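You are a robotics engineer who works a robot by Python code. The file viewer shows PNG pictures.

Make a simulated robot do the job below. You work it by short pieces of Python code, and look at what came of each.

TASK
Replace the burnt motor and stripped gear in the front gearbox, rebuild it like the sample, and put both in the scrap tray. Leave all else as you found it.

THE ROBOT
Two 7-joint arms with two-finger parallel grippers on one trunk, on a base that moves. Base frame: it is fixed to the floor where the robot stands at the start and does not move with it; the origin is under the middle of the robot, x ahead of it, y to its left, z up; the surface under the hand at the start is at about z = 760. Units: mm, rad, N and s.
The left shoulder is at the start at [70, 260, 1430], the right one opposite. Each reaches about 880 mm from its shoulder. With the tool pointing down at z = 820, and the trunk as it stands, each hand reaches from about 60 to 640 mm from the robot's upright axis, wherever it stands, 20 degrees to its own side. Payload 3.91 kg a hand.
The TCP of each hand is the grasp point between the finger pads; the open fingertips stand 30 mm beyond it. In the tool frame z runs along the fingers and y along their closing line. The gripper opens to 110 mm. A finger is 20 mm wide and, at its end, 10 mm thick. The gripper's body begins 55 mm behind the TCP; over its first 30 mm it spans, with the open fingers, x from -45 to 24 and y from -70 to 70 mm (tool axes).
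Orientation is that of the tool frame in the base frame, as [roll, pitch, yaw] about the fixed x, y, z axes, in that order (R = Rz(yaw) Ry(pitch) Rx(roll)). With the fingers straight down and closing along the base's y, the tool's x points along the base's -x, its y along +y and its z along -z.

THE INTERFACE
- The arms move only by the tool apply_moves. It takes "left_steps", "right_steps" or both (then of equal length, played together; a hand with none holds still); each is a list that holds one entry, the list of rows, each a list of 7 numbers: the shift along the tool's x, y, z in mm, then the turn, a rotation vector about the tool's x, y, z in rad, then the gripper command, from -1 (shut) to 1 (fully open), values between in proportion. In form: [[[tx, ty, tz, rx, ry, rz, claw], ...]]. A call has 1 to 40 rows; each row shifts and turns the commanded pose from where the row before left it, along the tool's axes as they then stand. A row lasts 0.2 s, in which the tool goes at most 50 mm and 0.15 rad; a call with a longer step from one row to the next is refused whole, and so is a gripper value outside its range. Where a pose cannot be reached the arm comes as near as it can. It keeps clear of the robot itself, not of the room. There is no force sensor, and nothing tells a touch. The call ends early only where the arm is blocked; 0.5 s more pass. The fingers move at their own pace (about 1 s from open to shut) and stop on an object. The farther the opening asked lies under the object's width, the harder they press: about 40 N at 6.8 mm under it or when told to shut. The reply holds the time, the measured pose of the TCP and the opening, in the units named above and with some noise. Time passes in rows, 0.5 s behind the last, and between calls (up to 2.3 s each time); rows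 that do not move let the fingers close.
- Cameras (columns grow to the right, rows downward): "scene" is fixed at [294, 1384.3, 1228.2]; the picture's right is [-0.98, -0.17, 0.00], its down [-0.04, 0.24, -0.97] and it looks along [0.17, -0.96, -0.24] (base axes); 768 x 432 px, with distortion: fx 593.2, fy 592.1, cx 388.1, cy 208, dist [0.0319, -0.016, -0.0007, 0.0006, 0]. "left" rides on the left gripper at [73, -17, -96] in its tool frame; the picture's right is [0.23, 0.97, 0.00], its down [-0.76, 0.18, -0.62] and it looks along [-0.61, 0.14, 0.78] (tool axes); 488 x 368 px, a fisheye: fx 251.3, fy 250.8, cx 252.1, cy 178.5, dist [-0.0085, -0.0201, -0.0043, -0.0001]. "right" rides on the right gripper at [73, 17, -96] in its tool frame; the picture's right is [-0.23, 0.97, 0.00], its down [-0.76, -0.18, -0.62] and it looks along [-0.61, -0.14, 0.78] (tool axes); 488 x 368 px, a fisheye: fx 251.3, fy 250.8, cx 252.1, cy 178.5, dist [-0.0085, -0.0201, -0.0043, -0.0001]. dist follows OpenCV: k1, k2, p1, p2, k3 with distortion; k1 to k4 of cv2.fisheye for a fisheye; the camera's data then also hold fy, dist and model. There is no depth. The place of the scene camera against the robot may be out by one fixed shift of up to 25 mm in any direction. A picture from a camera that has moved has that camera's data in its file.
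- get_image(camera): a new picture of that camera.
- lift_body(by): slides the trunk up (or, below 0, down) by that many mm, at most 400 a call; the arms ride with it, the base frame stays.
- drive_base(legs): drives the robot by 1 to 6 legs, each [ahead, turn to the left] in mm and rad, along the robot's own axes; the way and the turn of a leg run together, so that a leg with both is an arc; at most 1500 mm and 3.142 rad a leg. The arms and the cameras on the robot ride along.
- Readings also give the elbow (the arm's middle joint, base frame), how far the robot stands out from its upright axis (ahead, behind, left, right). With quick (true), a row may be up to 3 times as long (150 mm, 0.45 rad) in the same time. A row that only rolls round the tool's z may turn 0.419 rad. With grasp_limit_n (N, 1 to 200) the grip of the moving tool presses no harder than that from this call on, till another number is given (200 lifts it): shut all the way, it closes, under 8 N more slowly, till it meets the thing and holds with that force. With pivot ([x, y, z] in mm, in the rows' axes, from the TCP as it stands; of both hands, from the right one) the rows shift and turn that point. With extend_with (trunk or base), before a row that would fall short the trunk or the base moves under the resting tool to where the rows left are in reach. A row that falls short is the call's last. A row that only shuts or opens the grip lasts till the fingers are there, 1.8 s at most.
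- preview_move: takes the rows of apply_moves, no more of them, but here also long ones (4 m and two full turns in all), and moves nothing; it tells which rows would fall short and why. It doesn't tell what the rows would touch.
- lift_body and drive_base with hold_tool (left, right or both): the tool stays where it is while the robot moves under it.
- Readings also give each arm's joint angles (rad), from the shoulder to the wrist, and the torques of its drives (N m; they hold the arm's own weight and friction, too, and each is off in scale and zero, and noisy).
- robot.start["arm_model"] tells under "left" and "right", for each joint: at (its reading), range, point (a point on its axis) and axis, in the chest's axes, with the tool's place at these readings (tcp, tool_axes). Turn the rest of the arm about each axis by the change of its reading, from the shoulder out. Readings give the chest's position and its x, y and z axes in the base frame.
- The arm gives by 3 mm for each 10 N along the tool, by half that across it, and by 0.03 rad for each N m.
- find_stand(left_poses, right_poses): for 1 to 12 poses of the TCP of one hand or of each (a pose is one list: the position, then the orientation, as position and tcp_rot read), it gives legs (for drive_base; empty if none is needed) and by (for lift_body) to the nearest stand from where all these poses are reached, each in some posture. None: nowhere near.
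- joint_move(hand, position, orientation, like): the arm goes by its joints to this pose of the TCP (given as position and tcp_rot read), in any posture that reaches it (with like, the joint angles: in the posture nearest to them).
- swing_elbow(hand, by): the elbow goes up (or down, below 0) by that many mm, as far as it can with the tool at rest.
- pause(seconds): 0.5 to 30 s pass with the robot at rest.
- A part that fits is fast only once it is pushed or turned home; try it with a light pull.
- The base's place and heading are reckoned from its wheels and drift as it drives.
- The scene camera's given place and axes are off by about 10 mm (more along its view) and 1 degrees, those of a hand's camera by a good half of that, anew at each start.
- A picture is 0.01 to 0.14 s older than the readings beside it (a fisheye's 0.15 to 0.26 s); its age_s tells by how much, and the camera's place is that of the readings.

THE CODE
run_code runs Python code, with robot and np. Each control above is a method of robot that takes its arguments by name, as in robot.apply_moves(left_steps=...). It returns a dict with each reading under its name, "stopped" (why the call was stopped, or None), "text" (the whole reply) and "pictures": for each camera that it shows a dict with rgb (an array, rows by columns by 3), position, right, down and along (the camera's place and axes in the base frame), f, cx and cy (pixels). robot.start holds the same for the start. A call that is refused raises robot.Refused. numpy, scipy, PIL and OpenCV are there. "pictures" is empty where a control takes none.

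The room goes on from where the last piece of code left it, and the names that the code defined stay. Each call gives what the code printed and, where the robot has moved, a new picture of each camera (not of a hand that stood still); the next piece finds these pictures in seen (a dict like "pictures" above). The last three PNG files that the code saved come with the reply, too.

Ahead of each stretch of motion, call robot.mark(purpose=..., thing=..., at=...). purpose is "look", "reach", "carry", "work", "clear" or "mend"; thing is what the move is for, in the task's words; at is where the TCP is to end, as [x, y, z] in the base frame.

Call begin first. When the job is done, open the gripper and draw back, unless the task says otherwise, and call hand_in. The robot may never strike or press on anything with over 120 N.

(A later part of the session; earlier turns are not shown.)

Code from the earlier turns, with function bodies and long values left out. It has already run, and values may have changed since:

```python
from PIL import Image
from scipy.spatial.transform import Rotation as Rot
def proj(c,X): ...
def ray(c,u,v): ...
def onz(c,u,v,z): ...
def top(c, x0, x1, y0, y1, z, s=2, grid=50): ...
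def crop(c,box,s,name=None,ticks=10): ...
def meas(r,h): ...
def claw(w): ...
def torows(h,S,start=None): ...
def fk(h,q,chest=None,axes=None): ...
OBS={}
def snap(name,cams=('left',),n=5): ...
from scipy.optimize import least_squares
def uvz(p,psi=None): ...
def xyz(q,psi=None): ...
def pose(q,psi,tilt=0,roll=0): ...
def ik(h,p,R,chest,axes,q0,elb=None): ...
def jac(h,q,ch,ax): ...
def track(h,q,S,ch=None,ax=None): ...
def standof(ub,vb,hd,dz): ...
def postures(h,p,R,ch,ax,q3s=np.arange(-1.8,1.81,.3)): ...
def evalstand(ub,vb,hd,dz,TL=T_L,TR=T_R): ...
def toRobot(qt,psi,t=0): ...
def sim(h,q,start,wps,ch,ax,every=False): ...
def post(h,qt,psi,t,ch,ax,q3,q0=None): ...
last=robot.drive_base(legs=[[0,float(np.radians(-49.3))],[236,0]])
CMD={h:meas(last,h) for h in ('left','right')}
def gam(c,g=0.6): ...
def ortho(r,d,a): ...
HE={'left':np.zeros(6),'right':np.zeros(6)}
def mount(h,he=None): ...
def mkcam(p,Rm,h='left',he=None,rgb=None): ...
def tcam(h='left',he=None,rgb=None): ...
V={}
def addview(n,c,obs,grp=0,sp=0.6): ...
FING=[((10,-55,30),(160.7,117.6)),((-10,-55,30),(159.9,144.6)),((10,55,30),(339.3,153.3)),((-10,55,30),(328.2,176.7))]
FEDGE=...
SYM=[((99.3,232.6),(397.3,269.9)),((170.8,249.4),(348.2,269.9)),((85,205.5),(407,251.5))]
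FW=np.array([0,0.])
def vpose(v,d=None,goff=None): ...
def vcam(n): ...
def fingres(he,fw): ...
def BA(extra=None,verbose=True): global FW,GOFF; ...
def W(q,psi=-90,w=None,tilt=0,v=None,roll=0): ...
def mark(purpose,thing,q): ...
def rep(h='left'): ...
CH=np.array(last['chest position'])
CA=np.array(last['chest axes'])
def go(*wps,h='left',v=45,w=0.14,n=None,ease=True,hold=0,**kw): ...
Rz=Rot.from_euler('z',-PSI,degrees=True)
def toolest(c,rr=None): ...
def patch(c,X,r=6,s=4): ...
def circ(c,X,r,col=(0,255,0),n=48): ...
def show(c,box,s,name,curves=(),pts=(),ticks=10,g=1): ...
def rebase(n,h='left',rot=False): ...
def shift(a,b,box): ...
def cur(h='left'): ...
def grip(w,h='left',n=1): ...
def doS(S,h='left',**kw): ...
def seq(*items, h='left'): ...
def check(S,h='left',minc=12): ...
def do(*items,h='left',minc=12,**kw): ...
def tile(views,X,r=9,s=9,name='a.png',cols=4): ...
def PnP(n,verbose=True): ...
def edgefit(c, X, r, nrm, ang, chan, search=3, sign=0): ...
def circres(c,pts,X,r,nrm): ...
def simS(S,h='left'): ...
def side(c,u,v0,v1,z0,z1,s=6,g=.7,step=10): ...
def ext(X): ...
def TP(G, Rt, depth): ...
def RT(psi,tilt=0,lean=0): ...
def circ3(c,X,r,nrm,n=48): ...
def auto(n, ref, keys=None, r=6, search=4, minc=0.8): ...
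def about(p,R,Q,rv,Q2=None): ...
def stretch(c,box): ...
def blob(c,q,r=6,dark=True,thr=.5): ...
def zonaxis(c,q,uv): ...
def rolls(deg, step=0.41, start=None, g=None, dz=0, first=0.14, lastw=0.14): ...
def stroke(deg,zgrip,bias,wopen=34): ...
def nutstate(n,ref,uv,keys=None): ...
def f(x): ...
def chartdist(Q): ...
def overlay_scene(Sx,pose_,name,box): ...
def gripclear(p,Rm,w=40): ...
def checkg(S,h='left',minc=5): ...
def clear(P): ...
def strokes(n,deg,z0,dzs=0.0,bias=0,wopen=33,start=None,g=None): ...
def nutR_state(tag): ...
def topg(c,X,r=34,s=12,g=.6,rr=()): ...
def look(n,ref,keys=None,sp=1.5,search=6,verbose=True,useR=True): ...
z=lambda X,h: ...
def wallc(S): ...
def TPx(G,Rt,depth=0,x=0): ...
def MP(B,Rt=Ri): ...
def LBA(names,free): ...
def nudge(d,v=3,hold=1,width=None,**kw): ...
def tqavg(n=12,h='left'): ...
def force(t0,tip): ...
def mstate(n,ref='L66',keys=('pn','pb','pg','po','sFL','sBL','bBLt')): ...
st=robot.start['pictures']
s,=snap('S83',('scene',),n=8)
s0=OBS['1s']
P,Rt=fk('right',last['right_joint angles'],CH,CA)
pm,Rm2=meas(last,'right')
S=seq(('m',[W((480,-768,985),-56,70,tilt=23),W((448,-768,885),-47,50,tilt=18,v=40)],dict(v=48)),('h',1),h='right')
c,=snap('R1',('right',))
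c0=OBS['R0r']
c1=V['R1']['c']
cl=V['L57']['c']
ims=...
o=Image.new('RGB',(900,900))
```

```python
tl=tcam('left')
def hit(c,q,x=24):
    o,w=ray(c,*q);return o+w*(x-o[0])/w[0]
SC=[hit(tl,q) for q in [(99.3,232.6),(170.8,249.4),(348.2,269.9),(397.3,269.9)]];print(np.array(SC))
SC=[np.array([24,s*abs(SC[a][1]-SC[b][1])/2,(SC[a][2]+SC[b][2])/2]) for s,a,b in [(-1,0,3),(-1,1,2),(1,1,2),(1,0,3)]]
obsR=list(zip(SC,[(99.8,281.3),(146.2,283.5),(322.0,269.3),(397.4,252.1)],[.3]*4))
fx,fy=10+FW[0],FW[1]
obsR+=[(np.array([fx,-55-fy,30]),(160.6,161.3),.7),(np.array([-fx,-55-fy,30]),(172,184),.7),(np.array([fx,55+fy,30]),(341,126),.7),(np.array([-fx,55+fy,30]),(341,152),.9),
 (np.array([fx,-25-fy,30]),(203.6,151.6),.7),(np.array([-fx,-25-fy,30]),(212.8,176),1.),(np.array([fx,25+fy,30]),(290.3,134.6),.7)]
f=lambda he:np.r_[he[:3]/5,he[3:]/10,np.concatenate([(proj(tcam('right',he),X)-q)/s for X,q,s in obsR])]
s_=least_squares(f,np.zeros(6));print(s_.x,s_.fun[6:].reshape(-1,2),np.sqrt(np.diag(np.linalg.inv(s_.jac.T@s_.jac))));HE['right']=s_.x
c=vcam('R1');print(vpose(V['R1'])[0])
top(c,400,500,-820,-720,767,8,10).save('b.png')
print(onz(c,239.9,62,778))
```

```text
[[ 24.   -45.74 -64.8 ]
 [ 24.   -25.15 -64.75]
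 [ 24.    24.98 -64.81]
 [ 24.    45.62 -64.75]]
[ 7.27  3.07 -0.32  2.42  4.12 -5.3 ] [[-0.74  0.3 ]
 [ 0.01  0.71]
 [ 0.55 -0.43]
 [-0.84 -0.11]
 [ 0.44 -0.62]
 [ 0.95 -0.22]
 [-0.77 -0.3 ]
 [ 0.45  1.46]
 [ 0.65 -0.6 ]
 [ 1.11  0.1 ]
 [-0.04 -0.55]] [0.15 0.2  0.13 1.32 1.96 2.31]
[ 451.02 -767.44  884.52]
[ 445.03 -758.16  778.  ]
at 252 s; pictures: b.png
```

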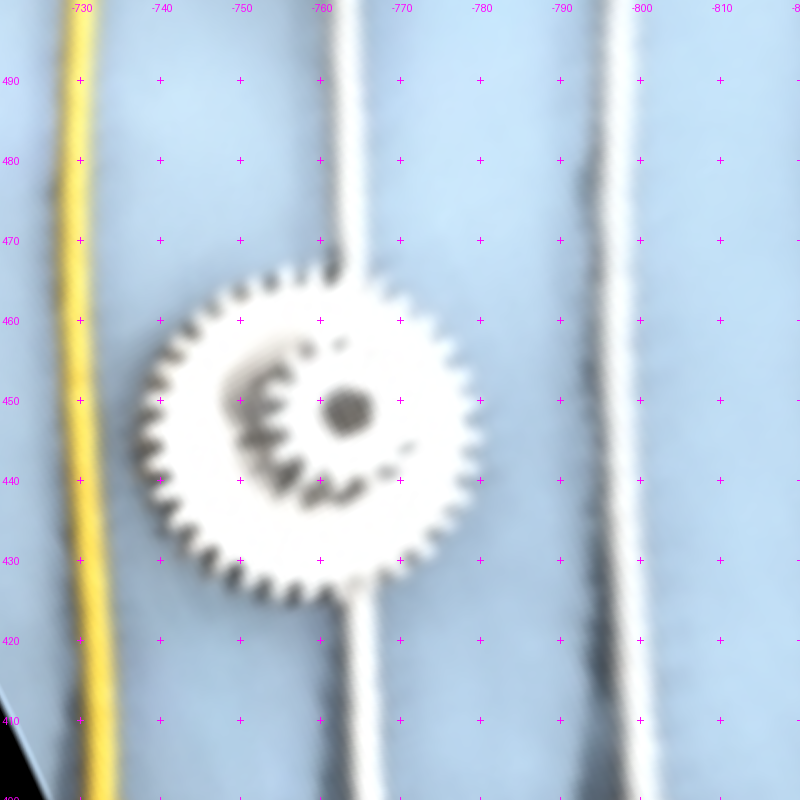

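```python
def gripc(S,h='right'):
    out=[]
    for p,R,g in S:
        B=np.array([[x,y,z] for x in np.linspace(-23.5,23.5,7) for y in np.linspace(-55,55,23) for z in np.linspace(-53,-99,5)]+[[x,y,z] for x in (-45,-35) for y in np.linspace(-22,22,7) for z in np.linspace(-60,-99,4)]+[[x,(17 if h=='right' else -17)+y,z] for x in (60,80,100) for y in (-20,0,20) for z in (-90,-105,-130)]+[[x,y,z] for x in (-21,0,21) for y in (-25,0,25) for z in (38,20,0,-30)])
        out.append(chartdist(uvz(p)+(Rz*R).apply(B)).min())
    return np.round(out)
for T,psi,dst in [(15,60,(385,10)),(15,45,(385,0)),(12,60,(380,0))]:
    print('---',T,psi,dst)
    S=seq(('m',[W((441,-753,797),-45,30,tilt=T),W((425,-735,850),-42,tilt=T),W((335,-560,860),-15,tilt=T),W((318,-400,860),10,tilt=T),W((325,-200,855),35,tilt=T),W((365,-40,835),psi-5,tilt=T),W((dst[0]-4,dst[1]-7,797),psi,tilt=T)],dict(v=48)),h='right')
    o=track('right',last['right_joint angles'],S,CH,CA)
    for (q,P,e),s_,gc in list(zip(o,S,gripc(S)))[2::2]+[(o[-1],S[-1],gripc(S)[-1])]: print(uvz(s_[0]).round(0),np.round(q,2).tolist(),round(e,1),round(clear(P)),gc)
    print(robot.preview_move(right_steps=[torows('right',S)])['text'])
```

```text
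--- 15 60 (385, 10)
[ 434. -745.  821.] [0.2, 0.17, 0.28, 1.21, -0.32, -1.17, 0.24] 0.0 169 132.0
[ 397. -680.  853.] [0.03, 0.05, 0.43, 1.56, -0.56, -1.34, 0.18] 0.1 149 107.0
[ 354. -597.  858.] [-0.12, -0.13, 0.58, 1.79, -0.82, -1.38, 0.05] 0.1 139 66.0
[ 330. -509.  860.] [-0.28, -0.23, 0.55, 1.95, -0.97, -1.36, -0.04] 0.0 151 47.0
[ 320. -417.  860.] [-0.51, -0.07, 0.1, 2.04, -0.68, -1.28, -0.12] 0.0 159 55.0
[ 321. -324.  858.] [-0.47, 0.26, -0.61, 2.04, 0.03, -1.26, -0.26] 0.0 156 50.0
[ 324. -230.  856.] [-0.21, 0.32, -1.22, 1.95, 0.5, -1.29, -0.36] 0.1 150 45.0
[ 340. -140.  847.] [-0.12, 0.15, -1.42, 1.77, 0.53, -1.31, -0.4] 0.0 128 26.0
[363. -50. 836.] [-0.12, -0.07, -1.44, 1.51, 0.4, -1.27, -0.45] 0.0 99 12.0
[381.   3. 797.] [-0.14, -0.24, -1.38, 1.17, 0.26, -1.1, -0.48] 0.0 67 15.0
[381.   3. 797.] [-0.14, -0.24, -1.38, 1.17, 0.26, -1.1, -0.48] 0.0 67 15.0
right hand would fall short: row 20, 21 (row 20: the arm would meet the robot's body; short by 20.0 mm and 0.035 rad; the last pose is in reach with the trunk moved by -750.0 mm; with extend_with the robot looks for a place from which the rows are in reach)
--- 15 45 (385, 0)
[ 434. -745.  821.] [0.21, 0.17, 0.28, 1.2, -0.32, -1.17, 0.24] 0.0 169 132.0
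[ 397. -681.  853.] [0.04, 0.05, 0.43, 1.56, -0.55, -1.34, 0.18] 0.1 149 108.0
[ 355. -599.  858.] [-0.11, -0.12, 0.58, 1.79, -0.81, -1.38, 0.05] 0.1 139 67.0
[ 330. -512.  860.] [-0.27, -0.23, 0.56, 1.94, -0.97, -1.36, -0.04] 0.0 151 46.0
[ 320. -420.  860.] [-0.5, -0.08, 0.13, 2.04, -0.69, -1.29, -0.11] 0.0 159 55.0
[ 321. -328.  858.] [-0.48, 0.25, -0.58, 2.04, -0.01, -1.26, -0.25] 0.0 157 51.0
[ 324. -235.  856.] [-0.23, 0.32, -1.2, 1.96, 0.49, -1.29, -0.35] 0.1 150 45.0
[ 339. -145.  848.] [-0.1, 0.15, -1.49, 1.77, 0.65, -1.31, -0.35] 0.0 131 28.0
[361. -56. 837.] [-0.11, -0.07, -1.54, 1.5, 0.63, -1.25, -0.33] 0.0 106 8.0
[381.  -7. 797.] [-0.15, -0.22, -1.43, 1.18, 0.42, -1.08, -0.32] 0.0 71 18.0
[381.  -7. 797.] [-0.15, -0.22, -1.43, 1.18, 0.42, -1.08, -0.32] 0.0 71 18.0
right hand would fall short: row 20, 21 (row 20: the arm would meet the robot's body; short by 17.0 mm and 0.017 rad; the last pose is in reach with the trunk moved by -800.0 mm; with extend_with the robot looks for a place from which the rows are in reach)
--- 12 60 (380, 0)
[ 434. -745.  821.] [0.23, 0.17, 0.29, 1.17, -0.33, -1.22, 0.24] 0.0 171 134.0
[ 398. -682.  853.] [0.06, 0.04, 0.44, 1.54, -0.55, -1.4, 0.16] 0.1 150 109.0
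[ 355. -600.  858.] [-0.1, -0.12, 0.56, 1.78, -0.76, -1.45, 0.02] 0.1 135 68.0
[ 330. -513.  860.] [-0.26, -0.23, 0.53, 1.94, -0.9, -1.43, -0.08] 0.0 146 47.0
[ 320. -421.  860.] [-0.47, -0.02, 0.07, 2.03, -0.74, -1.35, 0.01] 0.0 154 56.0
[ 321. -329.  858.] [-0.35, 0.36, -0.69, 2.04, -0.21, -1.33, 0.11] 0.0 152 51.0
[ 324. -236.  856.] [-0.06, 0.38, -1.29, 1.96, 0.05, -1.38, 0.2] 0.1 146 45.0
[ 338. -146.  848.] [0.02, 0.19, -1.47, 1.79, 0.03, -1.4, 0.18] 0.0 126 28.0
[361. -57. 837.] [0.02, -0.04, -1.52, 1.53, -0.05, -1.36, 0.11] 0.0 98 13.0
[376.  -7. 797.] [0.03, -0.2, -1.54, 1.19, -0.1, -1.18, 0.05] 0.0 67 15.0
[376.  -7. 797.] [0.03, -0.2, -1.54, 1.19, -0.1, -1.18, 0.05] 0.0 67 15.0
right hand would fall short: row 20, 21 (row 20: the arm would meet the robot's body; short by 11.0 mm and 0.017 rad; the last pose is in reach with the trunk moved by -750.0 mm; with extend_with the robot looks for a place from which the rows are in reach)
at 252 s; pictures: scene
```

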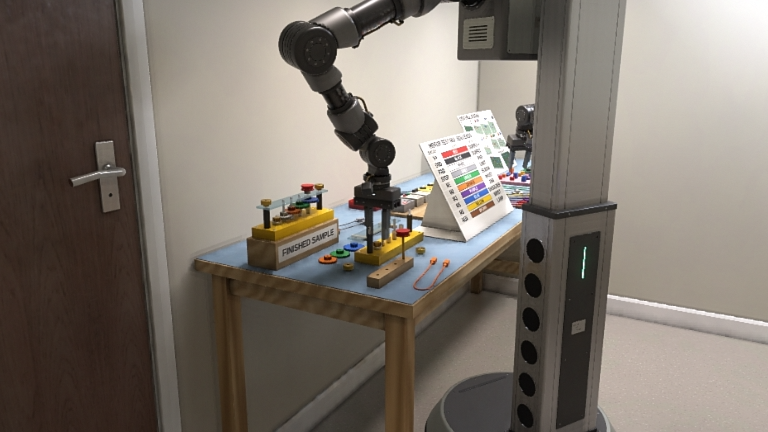

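```python
def carryR(T,psi,dst,z=797):
    return seq(('m',[W((441,-753,797),-45,30,tilt=T),W((425,-735,850),-42,tilt=T),W((335,-560,860),-15,tilt=T),W((322,-400,860),8,tilt=T),W((325,-200,850),psi-18,tilt=T),W((345,-80,830),psi-4,tilt=T),W((dst[0]-22*np.sin(np.radians(T))*np.cos(np.radians(psi)),dst[1]-22*np.sin(np.radians(T))*np.sin(np.radians(psi)),z),psi,tilt=T)],dict(v=48)),h='right')
for T,psi,dst in [(10,50,(365,-25)),(5,50,(365,-25)),(0,50,(365,-25)),(10,35,(365,-25)),(10,50,(370,-15)),(15,50,(370,-15))]:
    S=carryR(T,psi,dst);o=track('right',last['right_joint angles'],S,CH,CA)
    print(T,psi,dst,np.round(o[-1][0],2).tolist(),'maxq6',max(abs(q[5]) for q,_,_ in o).round(2),'arm',round(min(clear(P) for _,P,_ in o)),'grip',gripc(S).min(),robot.preview_move(right_steps=[torows('right',S)])['text'][:150])
S=seq(('m',[W((526,170,890),-90),W((440,60,885),-90,56),W((365,-25,850),-90),W((365,-25,790),-90)],dict(v=48)))
simS(S);print(gripc(S,'left'),robot.preview_move(left_steps=[torows('left',S)])['text'][:250])
```

```text
10 50 (365, -25) [0.1, -0.16, -1.63, 1.26, -0.21, -1.24, 0.43] maxq6 1.49 arm 77 grip 6.0 right hand would fall short: row 20 (row 20: the arm would meet the robot's body; short by 17.0 mm and 0.017 rad; the last pose is in reach with the t
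5 50 (365, -25) [0.16, -0.24, -1.64, 1.16, -0.56, -1.26, 0.78] maxq6 1.58 arm 72 grip 6.0 right hand would fall short: row 19, 20 (row 19: the arm would meet the robot's body; short by 23.0 mm and 0.017 rad; no clear posture reaches the las
0 50 (365, -25) [0.16, -0.32, -1.6, 1.05, -0.7, -1.3, 0.87] maxq6 1.68 arm 68 grip 6.0 right hand would fall short: row 20, 21 (row 20: the arm would meet the robot's body; short by 32.0 mm and 0.035 rad; no clear posture reaches the las
10 35 (365, -25) [0.1, -0.16, -1.69, 1.26, -0.09, -1.26, 0.63] maxq6 1.49 arm 82 grip 7.0 right hand would fall short: row 20 (row 20: the arm would meet the robot's body; short by 20.0 mm and 0.017 rad; the last pose is in reach with the t
10 50 (370, -15) [0.1, -0.19, -1.63, 1.22, -0.21, -1.23, 0.43] maxq6 1.49 arm 74 grip 9.0 right hand would fall short: row 19, 20 (row 19: the arm would meet the robot's body; short by 5.0 mm and 0.0 rad; the last pose is in reach with the 
15 50 (370, -15) [-0.16, -0.17, -1.42, 1.26, 0.39, -1.1, -0.39] maxq6 1.38 arm 78 grip 7.0 right hand would fall short: row 20 (row 20: the arm would meet the robot's body; short by 16.0 mm and 0.017 rad; the last pose is in reach with the t
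tcp [526. 170. 868.] cam [509. 250. 968.] [0.06, 1.27, -1.39, 2.07, -0.33, -0.78, 0.72] j5 [ 563.  211. 1113.] elb [ 593.  361. 1290.] 0.0 188
tcp [512. 152. 889.] cam [495. 232. 989.] [0.08, 1.26, -1.39, 2.17, -0.4, -0.88, 0.79] j5 [ 554.  194. 1129.] elb [ 595.  359. 1289.] 0.0 175
tcp [484. 116. 888.] cam [467. 196. 988.] [0.09, 1.16, -1.4, 2.22, -0.48, -1.02, 0.89] j5 [ 535.  158. 1118.] elb [ 590.  341. 1253.] 0.0 145
tcp [456.  80. 886.] cam [439. 160. 986.] [0.13, 1.02, -1.43, 2.24, -0.66, -1.15, 1.08] j5 [ 518.  114. 1108.] elb [ 587.  312. 1211.] 0.1 121
tcp [428.  46. 879.] cam [411. 126. 979.] [0.18, 0.85, -1.45, 2.22, -1.0, -1.25, 1.43] j5 [ 500.   56. 1094.] elb [ 581.  264. 1164.] 0.0 87
tcp [399.  13. 866.] cam [382.  93. 966.] [0.17, 0.65, -1.42, 2.15, -1.37, -1.31, 1.78] j5 [ 472.   -2. 1076.] elb [ 555.  212. 1118.] 0.1 45
tcp [370. -19. 852.] cam [353.  61. 952.] [0.52, 0.37, -2.0, 2.06, -1.4, -1.24, 2.35] j5 [ 422.  -71. 1068.] elb [ 602.   73. 1110.] 0.1 31
tcp [365. -25. 813.] cam [348.  55. 913.] [0.53, 0.4, -2.1, 1.93, -0.85, -1.2, 1.85] j5 [ 435.  -45. 1031.] elb [ 610.   85. 1115.] 0.0 24
tcp [365. -25. 790.] cam [348.  55. 890.] [0.56, 0.38, -2.2, 1.85, -0.65, -1.15, 1.74] j5 [ 435.  -37. 1012.] elb [ 612.   75. 1116.] 0.1 21
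[189. 170. 135.  99.  70.  55.  26.  18.  16.] every row is in reach
at 252 s; pictures: scene
```

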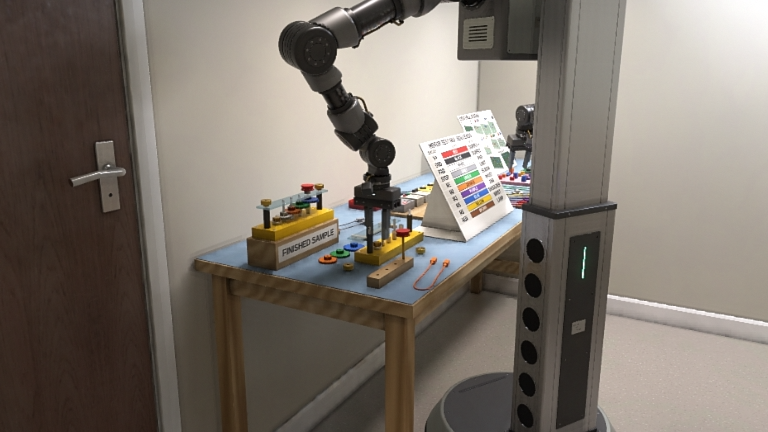

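```python
def carryR(T,psi,dst,z=797):
    e=np.array([dst[0]-22*np.sin(np.radians(T))*np.cos(np.radians(psi)),dst[1]-22*np.sin(np.radians(T))*np.sin(np.radians(psi)),z])
    return seq(('m',[W((441,-753,797),-45,30,tilt=T),W((425,-735,850),-42,tilt=T),W((335,-560,860),-15,tilt=T),W((322,-400,865),5,tilt=T),W((330,-200,870),psi*.6,tilt=T),W((355,-70,870),psi*.9,tilt=T),W((e[0]-4,e[1],850),psi,tilt=T),W(e,psi,tilt=T)],dict(v=48)),h='right')
import time;t_=time.time();res=[]
for T in (15,22,30):
  for psi in (15,40,65,85):
    for dst in [(385,-25),(400,-20),(400,0),(420,0)]:
        S=carryR(T,psi,dst);g=gripc(S[-7:]).min()
        if g<5: continue
        tx=robot.preview_move(right_steps=[torows('right',S)])['text']
        print(T,psi,dst,g,tx[:30] if 'every' in tx else tx[28:].replace('the arm would meet the robot\'s body','body')[:125])
print(time.time()-t_)
```

```text
15 15 (385, -25) 11.0  row 19 (row 19: body; short by 24.0 mm and 0.017 rad; no clear posture reaches the last pose from here; it does with the bas
15 15 (400, -20) 11.0  row 19 (row 19: body; short by 36.0 mm and 0.017 rad; no clear posture reaches the last pose from here; it does with the bas
15 15 (400, 0) 17.0  row 20, 21, 22 (row 20: body; short by 33.0 mm and 0.017 rad; no clear posture reaches the last pose from here; it does with
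15 15 (420, 0) 9.0  row 20, 21, 22 (row 20: body; short by 43.0 mm and 0.017 rad; no clear posture reaches the last pose from here; it does with
15 40 (385, -25) 6.0  row 20 (row 20: body; short by 16.0 mm and 0.017 rad; the last pose is in reach with the trunk moved by -50.0 mm; with exten
15 40 (400, 0) 11.0  row 20, 21, 22 (row 20: body; short by 19.0 mm and 0.017 rad; the last pose is in reach with the trunk moved by -750.0 mm; w
15 85 (400, 0) 5.0  row 22, 23 (row 22: body; short by 23.0 mm and 0.035 rad; the last pose is in reach with the trunk moved by -750.0 mm; with 
15 85 (420, 0) 5.0  row 22, 23 (row 22: body; short by 36.0 mm and 0.052 rad; the last pose is in reach with the trunk moved by -750.0 mm; with 
22 15 (385, -25) 12.0  row 19, 20 (row 19: body; short by 12.0 mm and 0.0 rad; no clear posture reaches the last pose from here; it does with the b
22 15 (400, -20) 12.0  row 19, 20 (row 19: body; short by 24.0 mm and 0.017 rad; no clear posture reaches the last pose from here; it does with the
22 15 (400, 0) 19.0  row 19, 20 (row 19: body; short by 9.0 mm and 0.0 rad; no clear posture reaches the last pose from here; it does with the ba
22 15 (420, 0) 10.0  row 19, 20 (row 19: body; short by 12.0 mm and 0.0 rad; no clear posture reaches the last pose from here; it does with the b
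22 40 (385, -25) 7.0 every row is in reach
22 40 (400, 0) 12.0  row 21, 22 (row 21: body; short by 19.0 mm and 0.0 rad; the last pose is in reach with the trunk moved by -750.0 mm; with ex
30 15 (385, -25) 12.0  row 19, 20 (row 19: body; short by 3.0 mm and 0.0 rad; the last pose is in reach with the trunk moved by -800.0 mm; with ext
30 15 (400, -20) 12.0  row 19, 20 (row 19: body; short by 8.0 mm and 0.0 rad; no clear posture reaches the last pose from here; it does with the ba
30 15 (400, 0) 20.0  row 20 (row 20: body; short by 39.0 mm and 0.017 rad; no clear posture reaches the last pose from here; it does with the bas
30 15 (420, 0) 12.0  row 20, 21 (row 20: body; short by 34.0 mm and 0.017 rad; the last pose is in reach with the trunk moved by -750.0 mm; with 
30 40 (385, -25) 8.0 every row is in reach
30 40 (400, -20) 6.0 every row is in reach
30 40 (400, 0) 13.0 every row is in reach
26.285793781280518
at 252 s; pictures: scene
```

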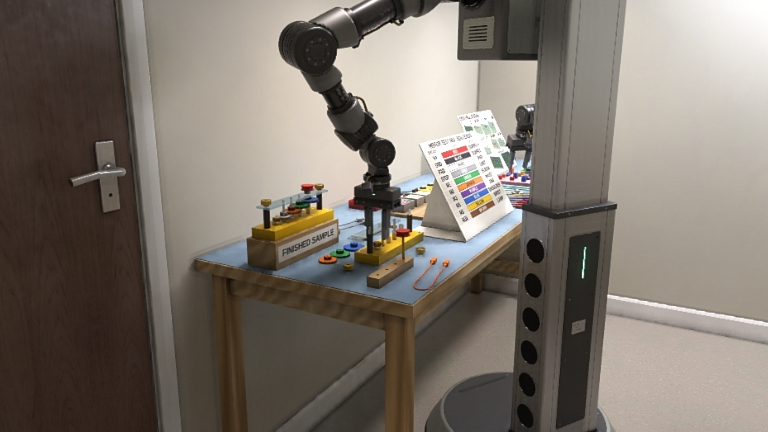

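```python
def carryR(T,psi,dst,z=795,T0=24):
    e=np.array([dst[0]-22*np.sin(np.radians(T))*np.cos(np.radians(psi)),dst[1]-22*np.sin(np.radians(T))*np.sin(np.radians(psi)),z])
    return seq(('m',[W((439,-751,797),-45,30,tilt=T0),W((425,-735,850),-42,tilt=T0),W((335,-560,865),-15,tilt=T0),W((330,-400,875),5,tilt=T0),W((338,-200,880),psi*.6,tilt=T0),W((358,-70,875),psi*.9,tilt=T),W((e[0]-8,e[1]-4,850),psi,tilt=T),W(e,psi,tilt=T)],dict(v=48)),h='right')
for T in (26,30):
  for psi in (45,58):
    for dst in [(398,0),(405,10),(410,22)]:
        S=carryR(T,psi,dst);g=gripc(S[-12:])
        tx=robot.preview_move(right_steps=[torows('right',S)])['text']
        print(T,psi,dst,g.min(),g[-1],tx[:30] if 'every' in tx else tx[28:].replace('the arm would meet the robot\'s body','body')[:60])
for dst in [(398,0),(405,10)]:
  for psi in (-90,-70):
    S=seq(('m',[W((526,170,890),-90),W((450,75,880),(psi-90)/2,56),W((*dst,835),psi),W((*dst,790),psi)],dict(v=48)))
    o=track('left',last['left_joint angles'],S,CH,CA);print(dst,psi,np.round(o[-1][0],2).tolist(),'minq5',min(q[4] for q,_,_ in o).round(2),'arm',round(min(clear(P) for _,P,_ in o)),gripc(S,'left').min(),robot.preview_move(left_steps=[torows('left',S)])['text'][:50])
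```

```text
26 45 (398, 0) 10.0 10.0  row 22 (row 22: body; short by 11.0 mm and 0.0 rad; the las
26 45 (405, 10) 9.0 9.0  row 21, 22 (row 21: body; short by 10.0 mm and 0.0 rad; the
26 45 (410, 22) 11.0 11.0  row 21, 22 (row 21: body; short by 30.0 mm and 0.017 rad; t
26 58 (398, 0) 1.0 1.0 every row is in reach
26 58 (405, 10) 1.0 1.0  row 22 (row 22: body; short by 25.0 mm and 0.0 rad; the las
26 58 (410, 22) 6.0 6.0  row 21, 22 (row 21: body; short by 20.0 mm and 0.0 rad; the
30 45 (398, 0) 10.0 10.0 every row is in reach
30 45 (405, 10) 9.0 9.0  row 22 (row 22: body; short by 13.0 mm and 0.0 rad; the las
30 45 (410, 22) 10.0 10.0  row 21, 22 (row 21: body; short by 10.0 mm and 0.0 rad; the
30 58 (398, 0) 0.0 0.0 every row is in reach
30 58 (405, 10) 0.0 0.0 every row is in reach
30 58 (410, 22) 3.0 3.0  row 22 (row 22: body; short by 25.0 mm and 0.0 rad; the las
(398, 0) -90 [0.2, 0.68, -1.66, 1.88, -0.37, -1.17, 0.95] minq5 -0.75 arm 55 20.0 every row is in reach
(398, 0) -70 [0.17, 0.68, -1.62, 1.89, -0.36, -1.18, 1.26] minq5 -0.75 arm 55 25.0 every row is in reach
(405, 10) -90 [0.16, 0.71, -1.62, 1.89, -0.33, -1.15, 0.88] minq5 -0.68 arm 58 29.0 every row is in reach
(405, 10) -70 [0.13, 0.71, -1.58, 1.89, -0.32, -1.16, 1.19] minq5 -0.67 arm 58 32.0 every row is in reach
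at 252 s; pictures: scene
```

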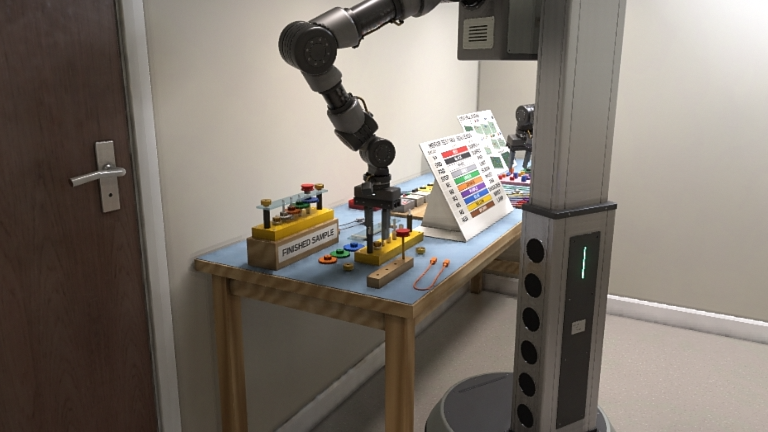

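```python
CMD['right']=(xyz(cur('right')+[3,0.5,-0.3]),CMD['right'][1])
Rg=RT(-45,27)
Gw=np.array([445.5,-758.7,771.5])
pre=TPx(Gw+[-3,3,26],Rg,0,5)
mark('reach','spare gear',uvz(TPx(Gw,Rg,0,5)[0]))
S=seq(('m',[(*pre,claw(36))],dict(v=25)),('h',1),h='right');check(S,'right');doS(S,'right')
c,=snap('R2',('right',));addview('R2',c,{},sp=1.5);c=vcam('R2');print(vpose(V['R2'])[0]-cur('right'))
show(c,(0,0,488,368),2,'a.png')
q=proj(c,Gw).astype(int);show(c,(q[0]-45,q[1]-42,q[0]+45,q[1]+42),11,'b.png',g=2,ticks=5)
```

```text
r cmd [ 436.02 -749.22  826.5 ] err [-1.69 -0.94 -0.7 ] fkerr [-1.38  1.01  0.64] rot [-0.09  0.14  0.21] w 36.0 q [0.1, 0.18, 0.22, 1.31, -0.24, -0.96, 0.27] tq [10.55, 5.75, 1.85, 8.0, -0.18, 0.54, -0.28] t 254.2
[-1.3   0.19  0.3 ]
at 254 s; pictures: scene, right, a.png, b.png
```

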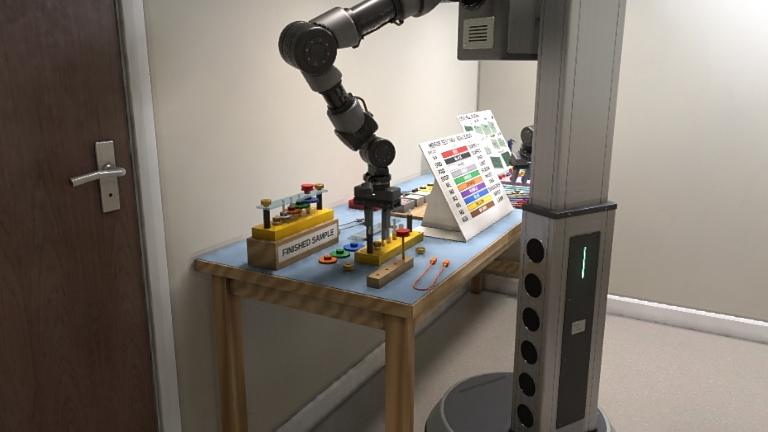

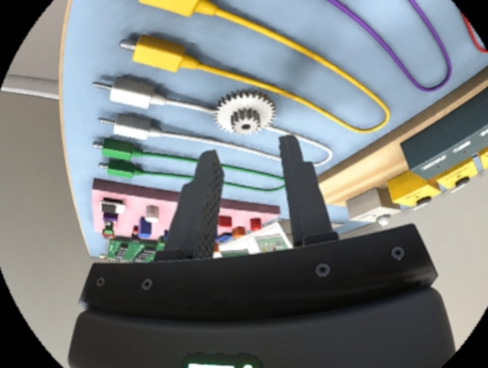

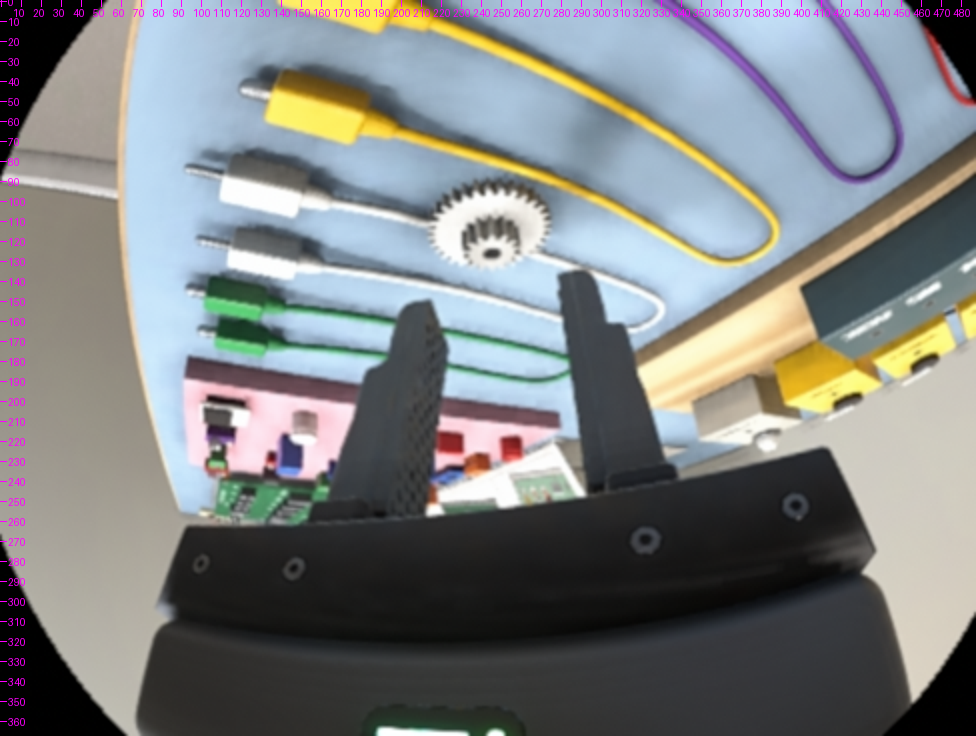

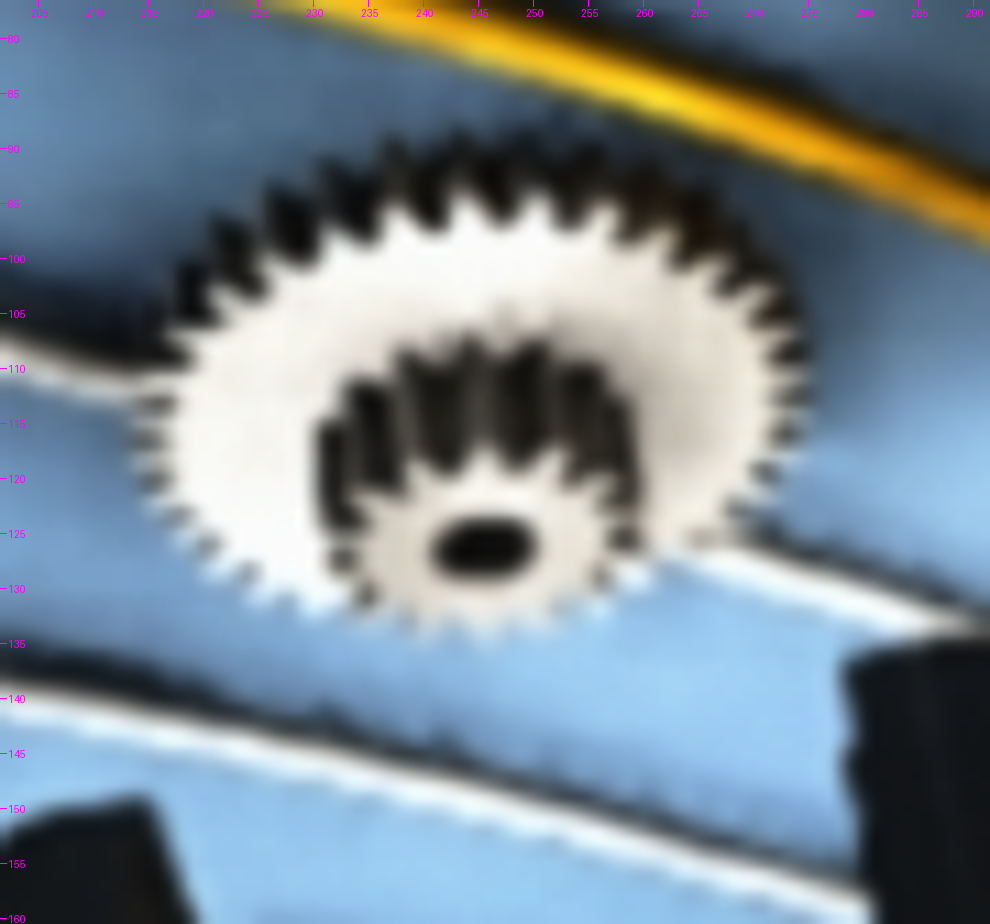

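```python
rim={'R2':[(237.3,94.8),(243.5,93.8),(250,93.8),(256.3,94.6),(262,96.5),(267,99),(271,102.5),(274,106.5),(275,111),(274,116),(272,120.5),(231.5,97),(226,99.5),(221,103),(216.5,107),(213.5,115.5),(215.5,124.3-3),(220.5,128),(225.5,130.8),(230,132.5)],
'R1':[(238,34),(243.3,33.8),(248,34.8),(252.8,36.5),(257,39),(260.5,42.3),(263.5,46.5),(265.3,50.5),(266,55),(265.5,59.5),(264,63.8),(246,77.3),(241.3,78.2),(236.3,78.2),(231.5,77.2),(227,75.8),(223,73.5),(219.5,71),(216.5,67.3),(214.3,63.5),(213.3,59),(233,35.3),(228.3,37),(224,39.5),(220,42.5)]}
hol={'R1':(239.9,62.0),'R2':(245.4,126.4)}
def fg(x):
    C=x[:3];n=np.array([x[3],x[4],1.]);n/=np.linalg.norm(n);out=[(x[5]-20.4)/.2,(x[6]-9.7)/.4]
    for i,k in enumerate(['R1','R2']):
        d=np.r_[x[7+3*i:10+3*i],0,0,0];c=mkcam(*vpose(V[k],d),'right');out+=list(d[:3]/.7)
        for q in rim[k]:
            o,w=ray(c,*q);X=o+w*((C-o)@n)/(w@n);out.append((np.linalg.norm(X-C)-x[5])/.35)
        out+=list((proj(c,C+x[6]*n)-hol[k])/.3)
    return np.array(out)
s_=least_squares(fg,np.r_[445,-759,767,0,0,20.4,9.7,np.zeros(6)],loss='soft_l1');x=s_.x;print(x,s_.cost,np.sqrt(np.diag(np.linalg.inv(s_.jac.T@s_.jac))))
GC=x[:3];GN=np.array([x[3],x[4],1.]);GN/=np.linalg.norm(GN);print(np.degrees(np.arccos(GN[2])))
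V['R2']['d']=np.r_[x[10:13],0,0,0];c=vcam('R2')
show(c,(q[0]-45,q[1]-42,q[0]+45,q[1]+42),11,'b.png',[circ3(c,GC,20.4,GN),circ3(c,GC-6*GN,20.4,GN),circ3(c,GC+x[6]*GN,9.8,GN)],g=1.5,ticks=5)
```

```text
[ 444.63 -758.89  768.49    0.      0.02   20.68    9.33   -0.6    -0.69   -0.85    0.6     0.69    0.85] 11.641918346554155 [1.27 1.7  2.48 0.01 0.01 0.33 0.29 0.8  0.89 1.17 0.8  0.89 1.17]
0.9463053055972499
at 254 s; pictures: b.png
```

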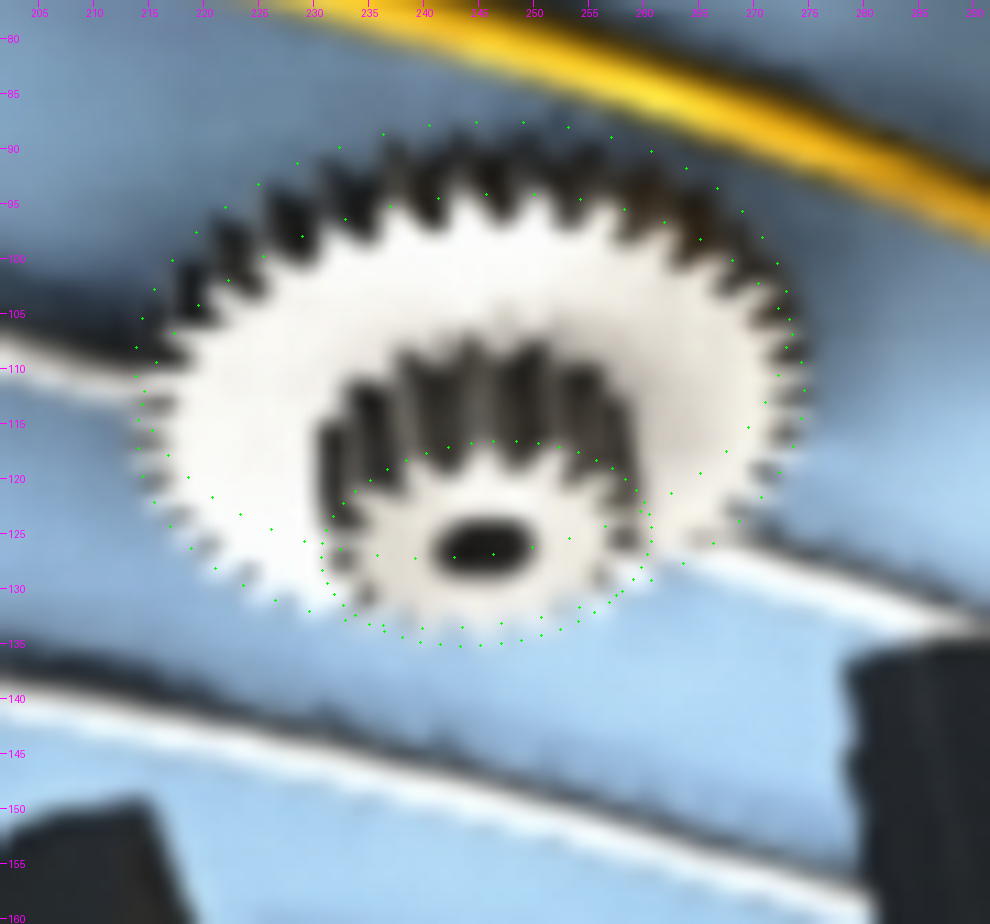

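```python
c=vcam('R2');C=onz(c,*proj(c,GC),767.0);print(C)
off=vpose(V['R2'])[0]-cur('right');print(off)
fin=TPx(C+[0,0,5.2]-off,Rg,0,4)
S=seq(('m',[(*fin,claw(32))],dict(v=8)),('h',1),h='right');check(S,'right');doS(S,'right')
c,=snap('R3',('right',));addview('R3',c,{},sp=1.5);c=vcam('R3');print(vpose(V['R3'])[0]-cur('right'))
q=proj(c,C).astype(int);show(c,(q[0]-50,q[1]-42,q[0]+50,q[1]+42),11,'b.png',[circ(c,C,20.5)],g=1.3,ticks=5)
```

```text
[ 445.68 -760.34  767.  ]
[-0.7   0.88  1.15]
r cmd [ 439.27 -754.11  799.6 ] err [-2.69 -1.11  1.2 ] fkerr [-3.22  1.39  0.42] rot [0.   0.13 0.17] w 31.9 q [0.13, 0.19, 0.19, 1.18, -0.2, -0.86, 0.25] tq [11.37, 6.72, 2.08, 7.15, -0.12, 0.41, -0.23] t 255.8
[-3.33  0.42  0.48]
at 256 s; pictures: scene, right, b.png
```

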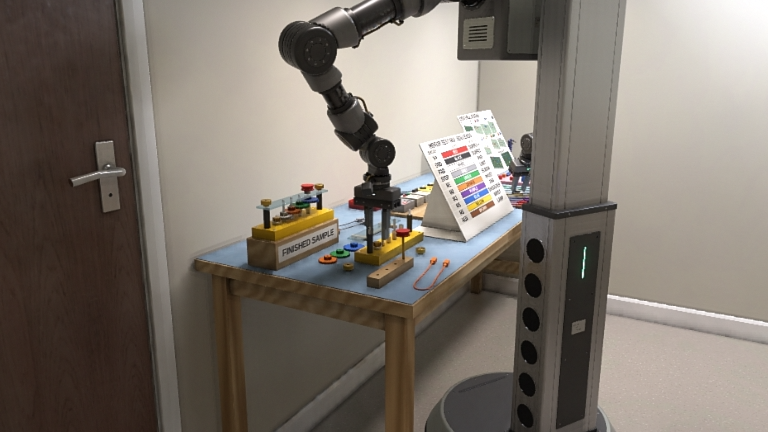

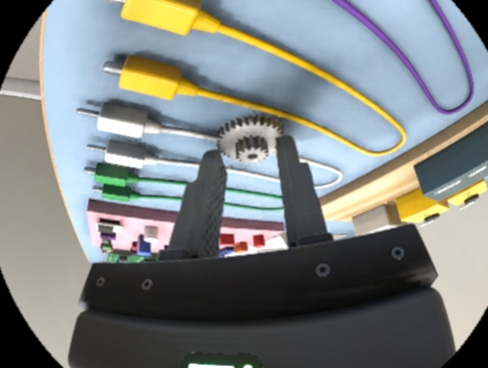

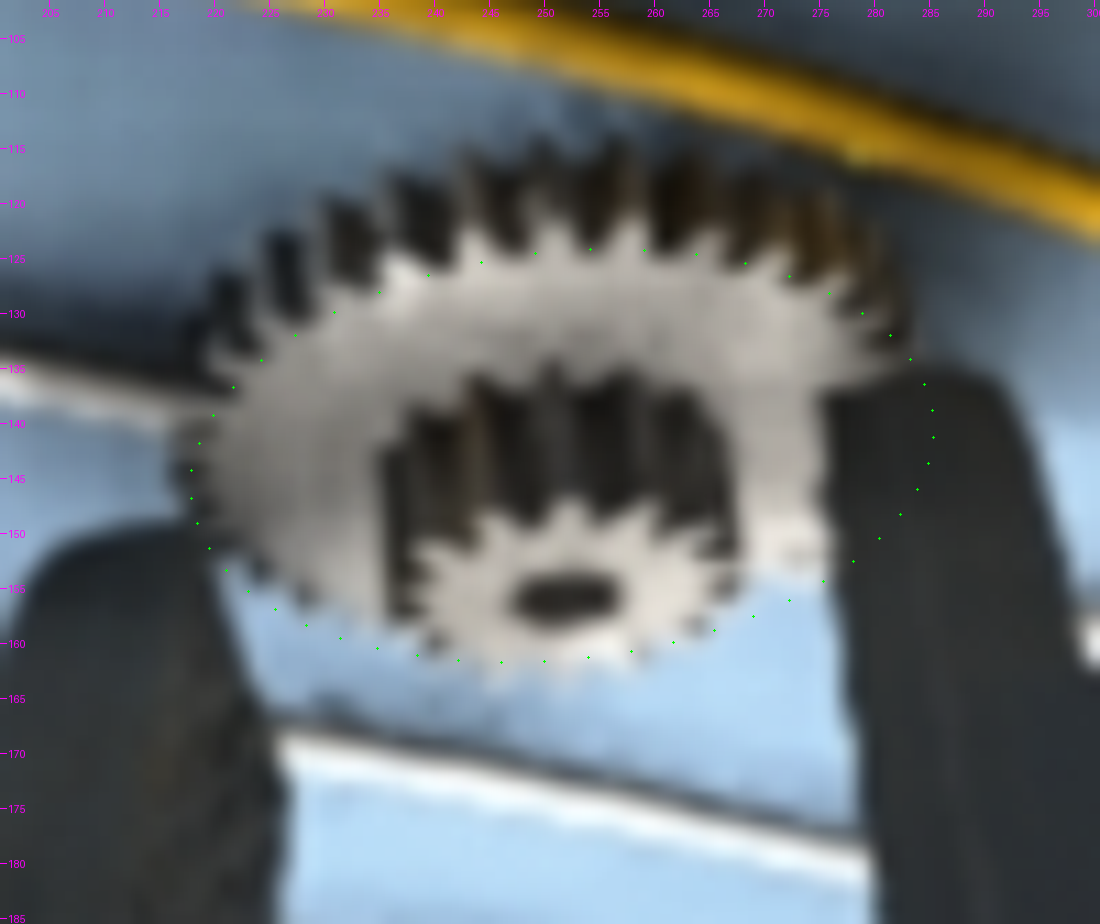

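```python
rim['R3']=[(236.5,124),(243.3,122),(250.5,121.3),(258,121.3),(265,122.2),(271.5,123.8),(277,126.5),(229.8,126.7),(224,130),(219.3,134),(216.3,143.5),(222,153.5),(227,156.5)]
hol['R3']=(251.8,155.8)
ims=[crop(gam(V[k]['c'],1.2),b,7,None,5) for k,b in [('R1',(110,10,170,130)),('R2',(85,30,145,150)),('R3',(70,55,130,175))]]
o=Image.new('RGB',(420*3,840))
for i,im in enumerate(ims): o.paste(im,(i*420,0))
o.save('a.png')
def fg(x):
    C=x[:3];n=np.array([x[3],x[4],1.]);n/=np.linalg.norm(n);out=[(x[5]-20.4)/.2,(x[6]-9.5)/.4]
    for i,k in enumerate(['R1','R2','R3']):
        V[k]['d']=d=np.r_[x[7+3*i:10+3*i],0,0,0];c=mkcam(*vpose(V[k],d),'right');out+=list(d[:3]/.8)
        for q in rim[k]:
            o,w=ray(c,*q);X=o+w*((C-o)@n)/(w@n);out.append((np.linalg.norm(X-C)-x[5])/.35)
        out+=list((proj(c,C+x[6]*n)-hol[k])/.3)
    return np.array(out)
s_=least_squares(fg,np.r_[445,-759,767,0,0,20.4,9.7,np.zeros(9)],loss='soft_l1');x=s_.x;fg(x);print(x,s_.cost,np.sqrt(np.diag(np.linalg.inv(s_.jac.T@s_.jac))))
p,R=vpose(V['R3']);print('wheel top centre in tool',R.T@(x[:3]-p),'rel. tips',x[:3]-(p+R@[4,0,30]))
```

```text
[ 444.96 -760.    766.82   -0.      0.01   20.84    9.33   -0.6    -1.26   -1.36    0.35    0.4     0.02    0.16    0.34    1.23] 14.517471830945018 [1.45 2.05 2.26 0.01 0.01 0.4  0.25 0.71 0.89 1.61 0.6  0.71 0.72 0.6  0.71 1.04]
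wheel top centre in tool [ 5.79  1.63 35.73] rel. tips [ 1.84  0.44 -5.92]
at 256 s; pictures: a.png
```

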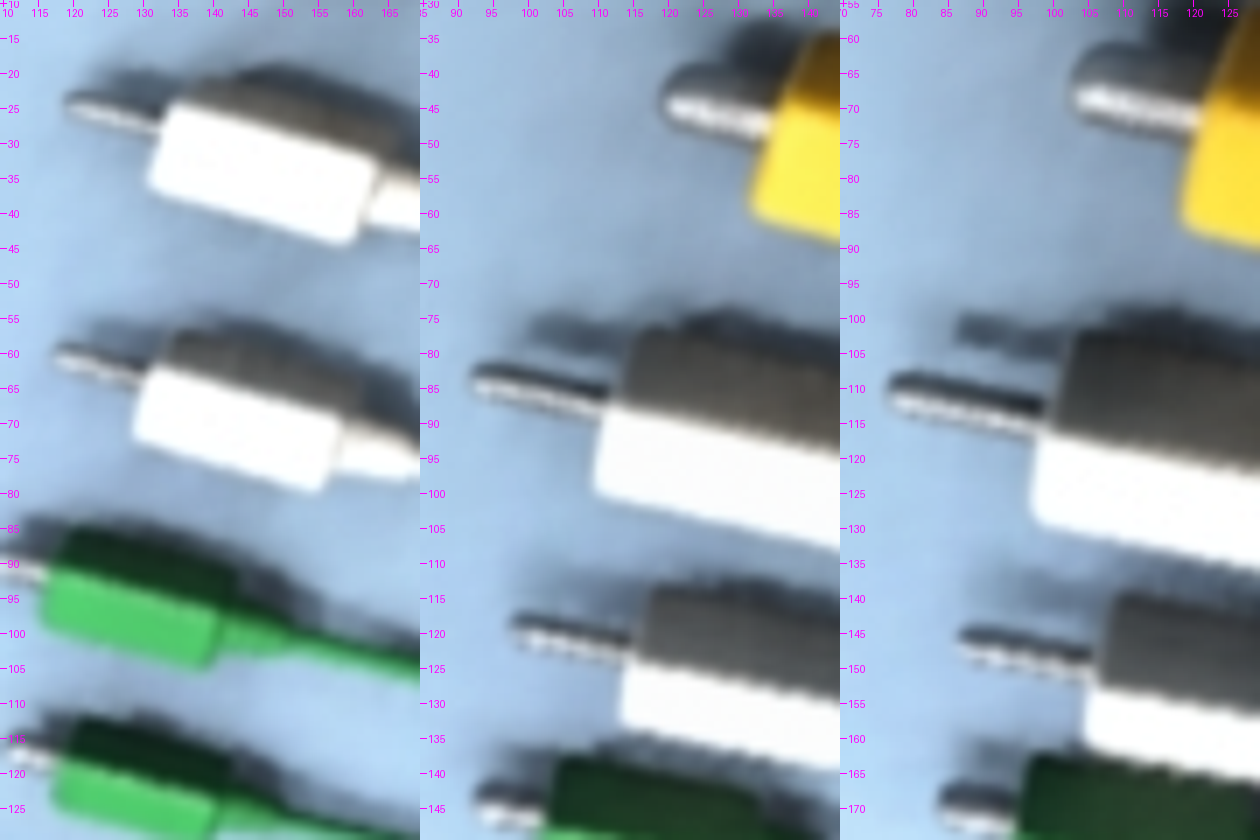

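```python
def nudgeR(d,v=3,hold=1,width=None,**kw):
    return do(('m',[(xyz(cur('right')+np.array(d,float)),CMD['right'][1],None if width is None else claw(width))],dict(v=v)),('h',hold),h='right',**kw)
do(('m',[(xyz(cur('right')+[2.2,0.2,-3.3]),CMD['right'][1],claw(27))],dict(v=2.2)),('g',0),('h',1),h='right')
c,=snap('R4',('right',));addview('R4',c,{},sp=1.5);c=vcam('R4');print(vpose(V['R4'])[0]-cur('right'))
show(c,(200,105,300,190),11,'b.png',g=1,ticks=5)
```

```text
r cmd [ 441.47 -753.91  796.3 ] err [-2.68  0.97  1.5 ] fkerr [-2.88  2.1   0.87] rot [ 0.01 -0.01  0.07] w 15.1 q [0.14, 0.19, 0.18, 1.16, -0.2, -0.85, 0.25] tq [10.45, 5.29, 1.66, 6.19, 0.06, 0.35, -0.38] t 258.3
[-2.8   1.24  1.02]
at 258 s; pictures: scene, right, b.png
```

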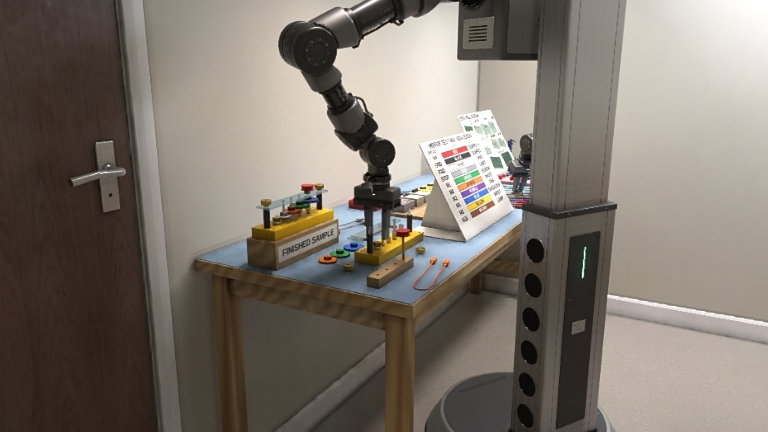

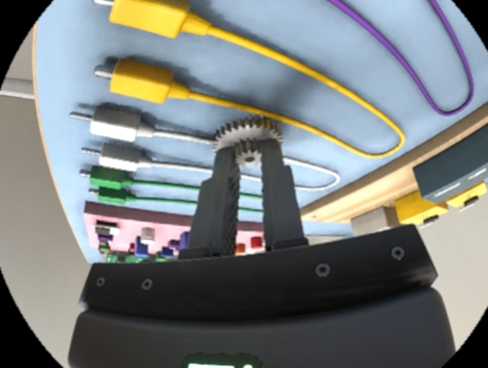

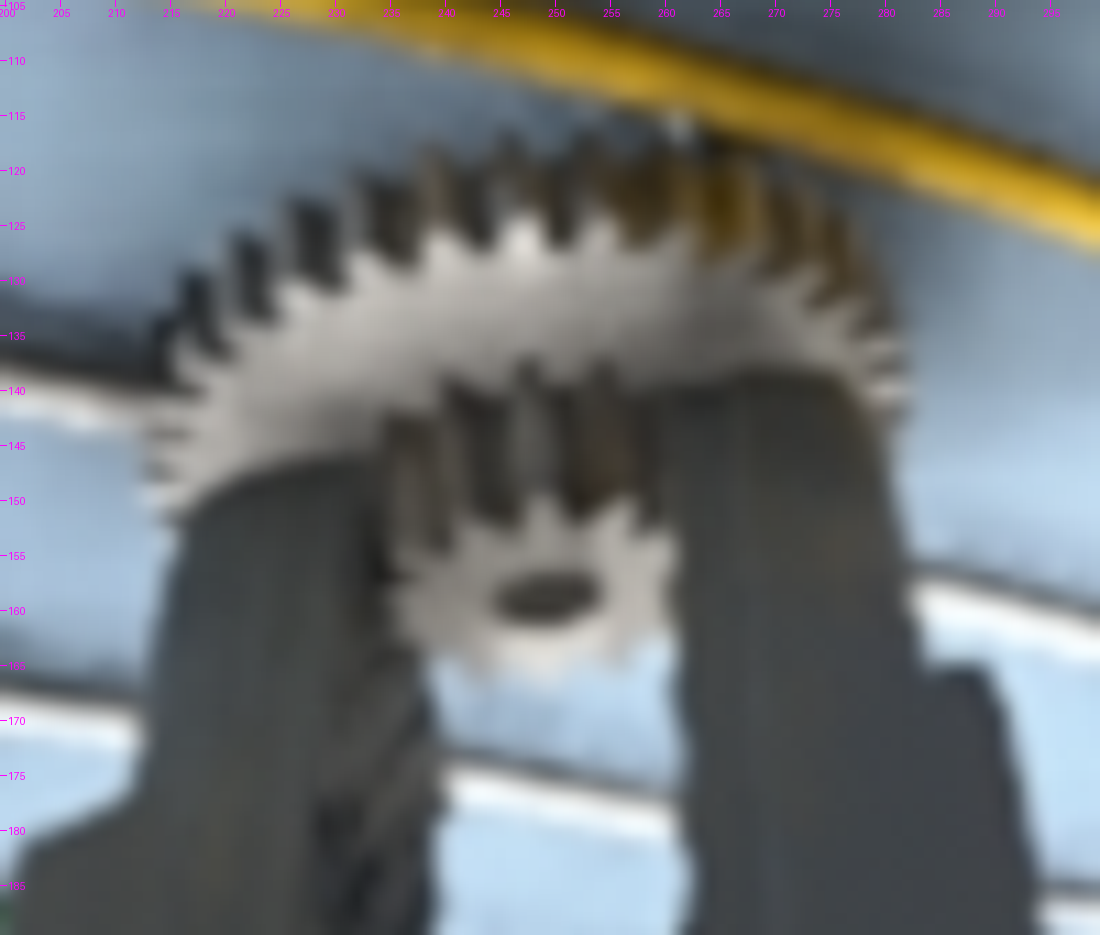

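```python
mark('carry','spare gear',(381,-10,796))
RG0=CMD['right'];RG0true=vpose(V['R4'])
do(('m',[(xyz(cur('right')+[0,0,8]),None,None,4),(xyz(cur('right')+[-4,4,40]),None,None,16)]),h='right')
c,s=snap('R5',('right','scene'));addview('R5',c,{},sp=1.5);c=vcam('R5')
print(shift(V['R4']['c'],c,(238,148,260,166)))
show(c,(0,0,488,368),2,'a.png');top(c,330,620,-900,-620,764,3,50).save('b.png')
```

```text
r cmd [ 437.47 -749.91  836.3 ] err [-3.53  0.99  0.8 ] fkerr [-3.32  1.32  1.16] rot [-0.    0.1   0.15] w 15.1 q [0.1, 0.18, 0.23, 1.35, -0.26, -1.0, 0.28] tq [11.27, 5.54, 1.87, 7.28, -0.11, 0.59, -0.28] t 259.7
(array([-0.03, -0.1 ], dtype=float32), 0.980478569638456)
at 260 s; pictures: scene, right, a.png, b.png
```

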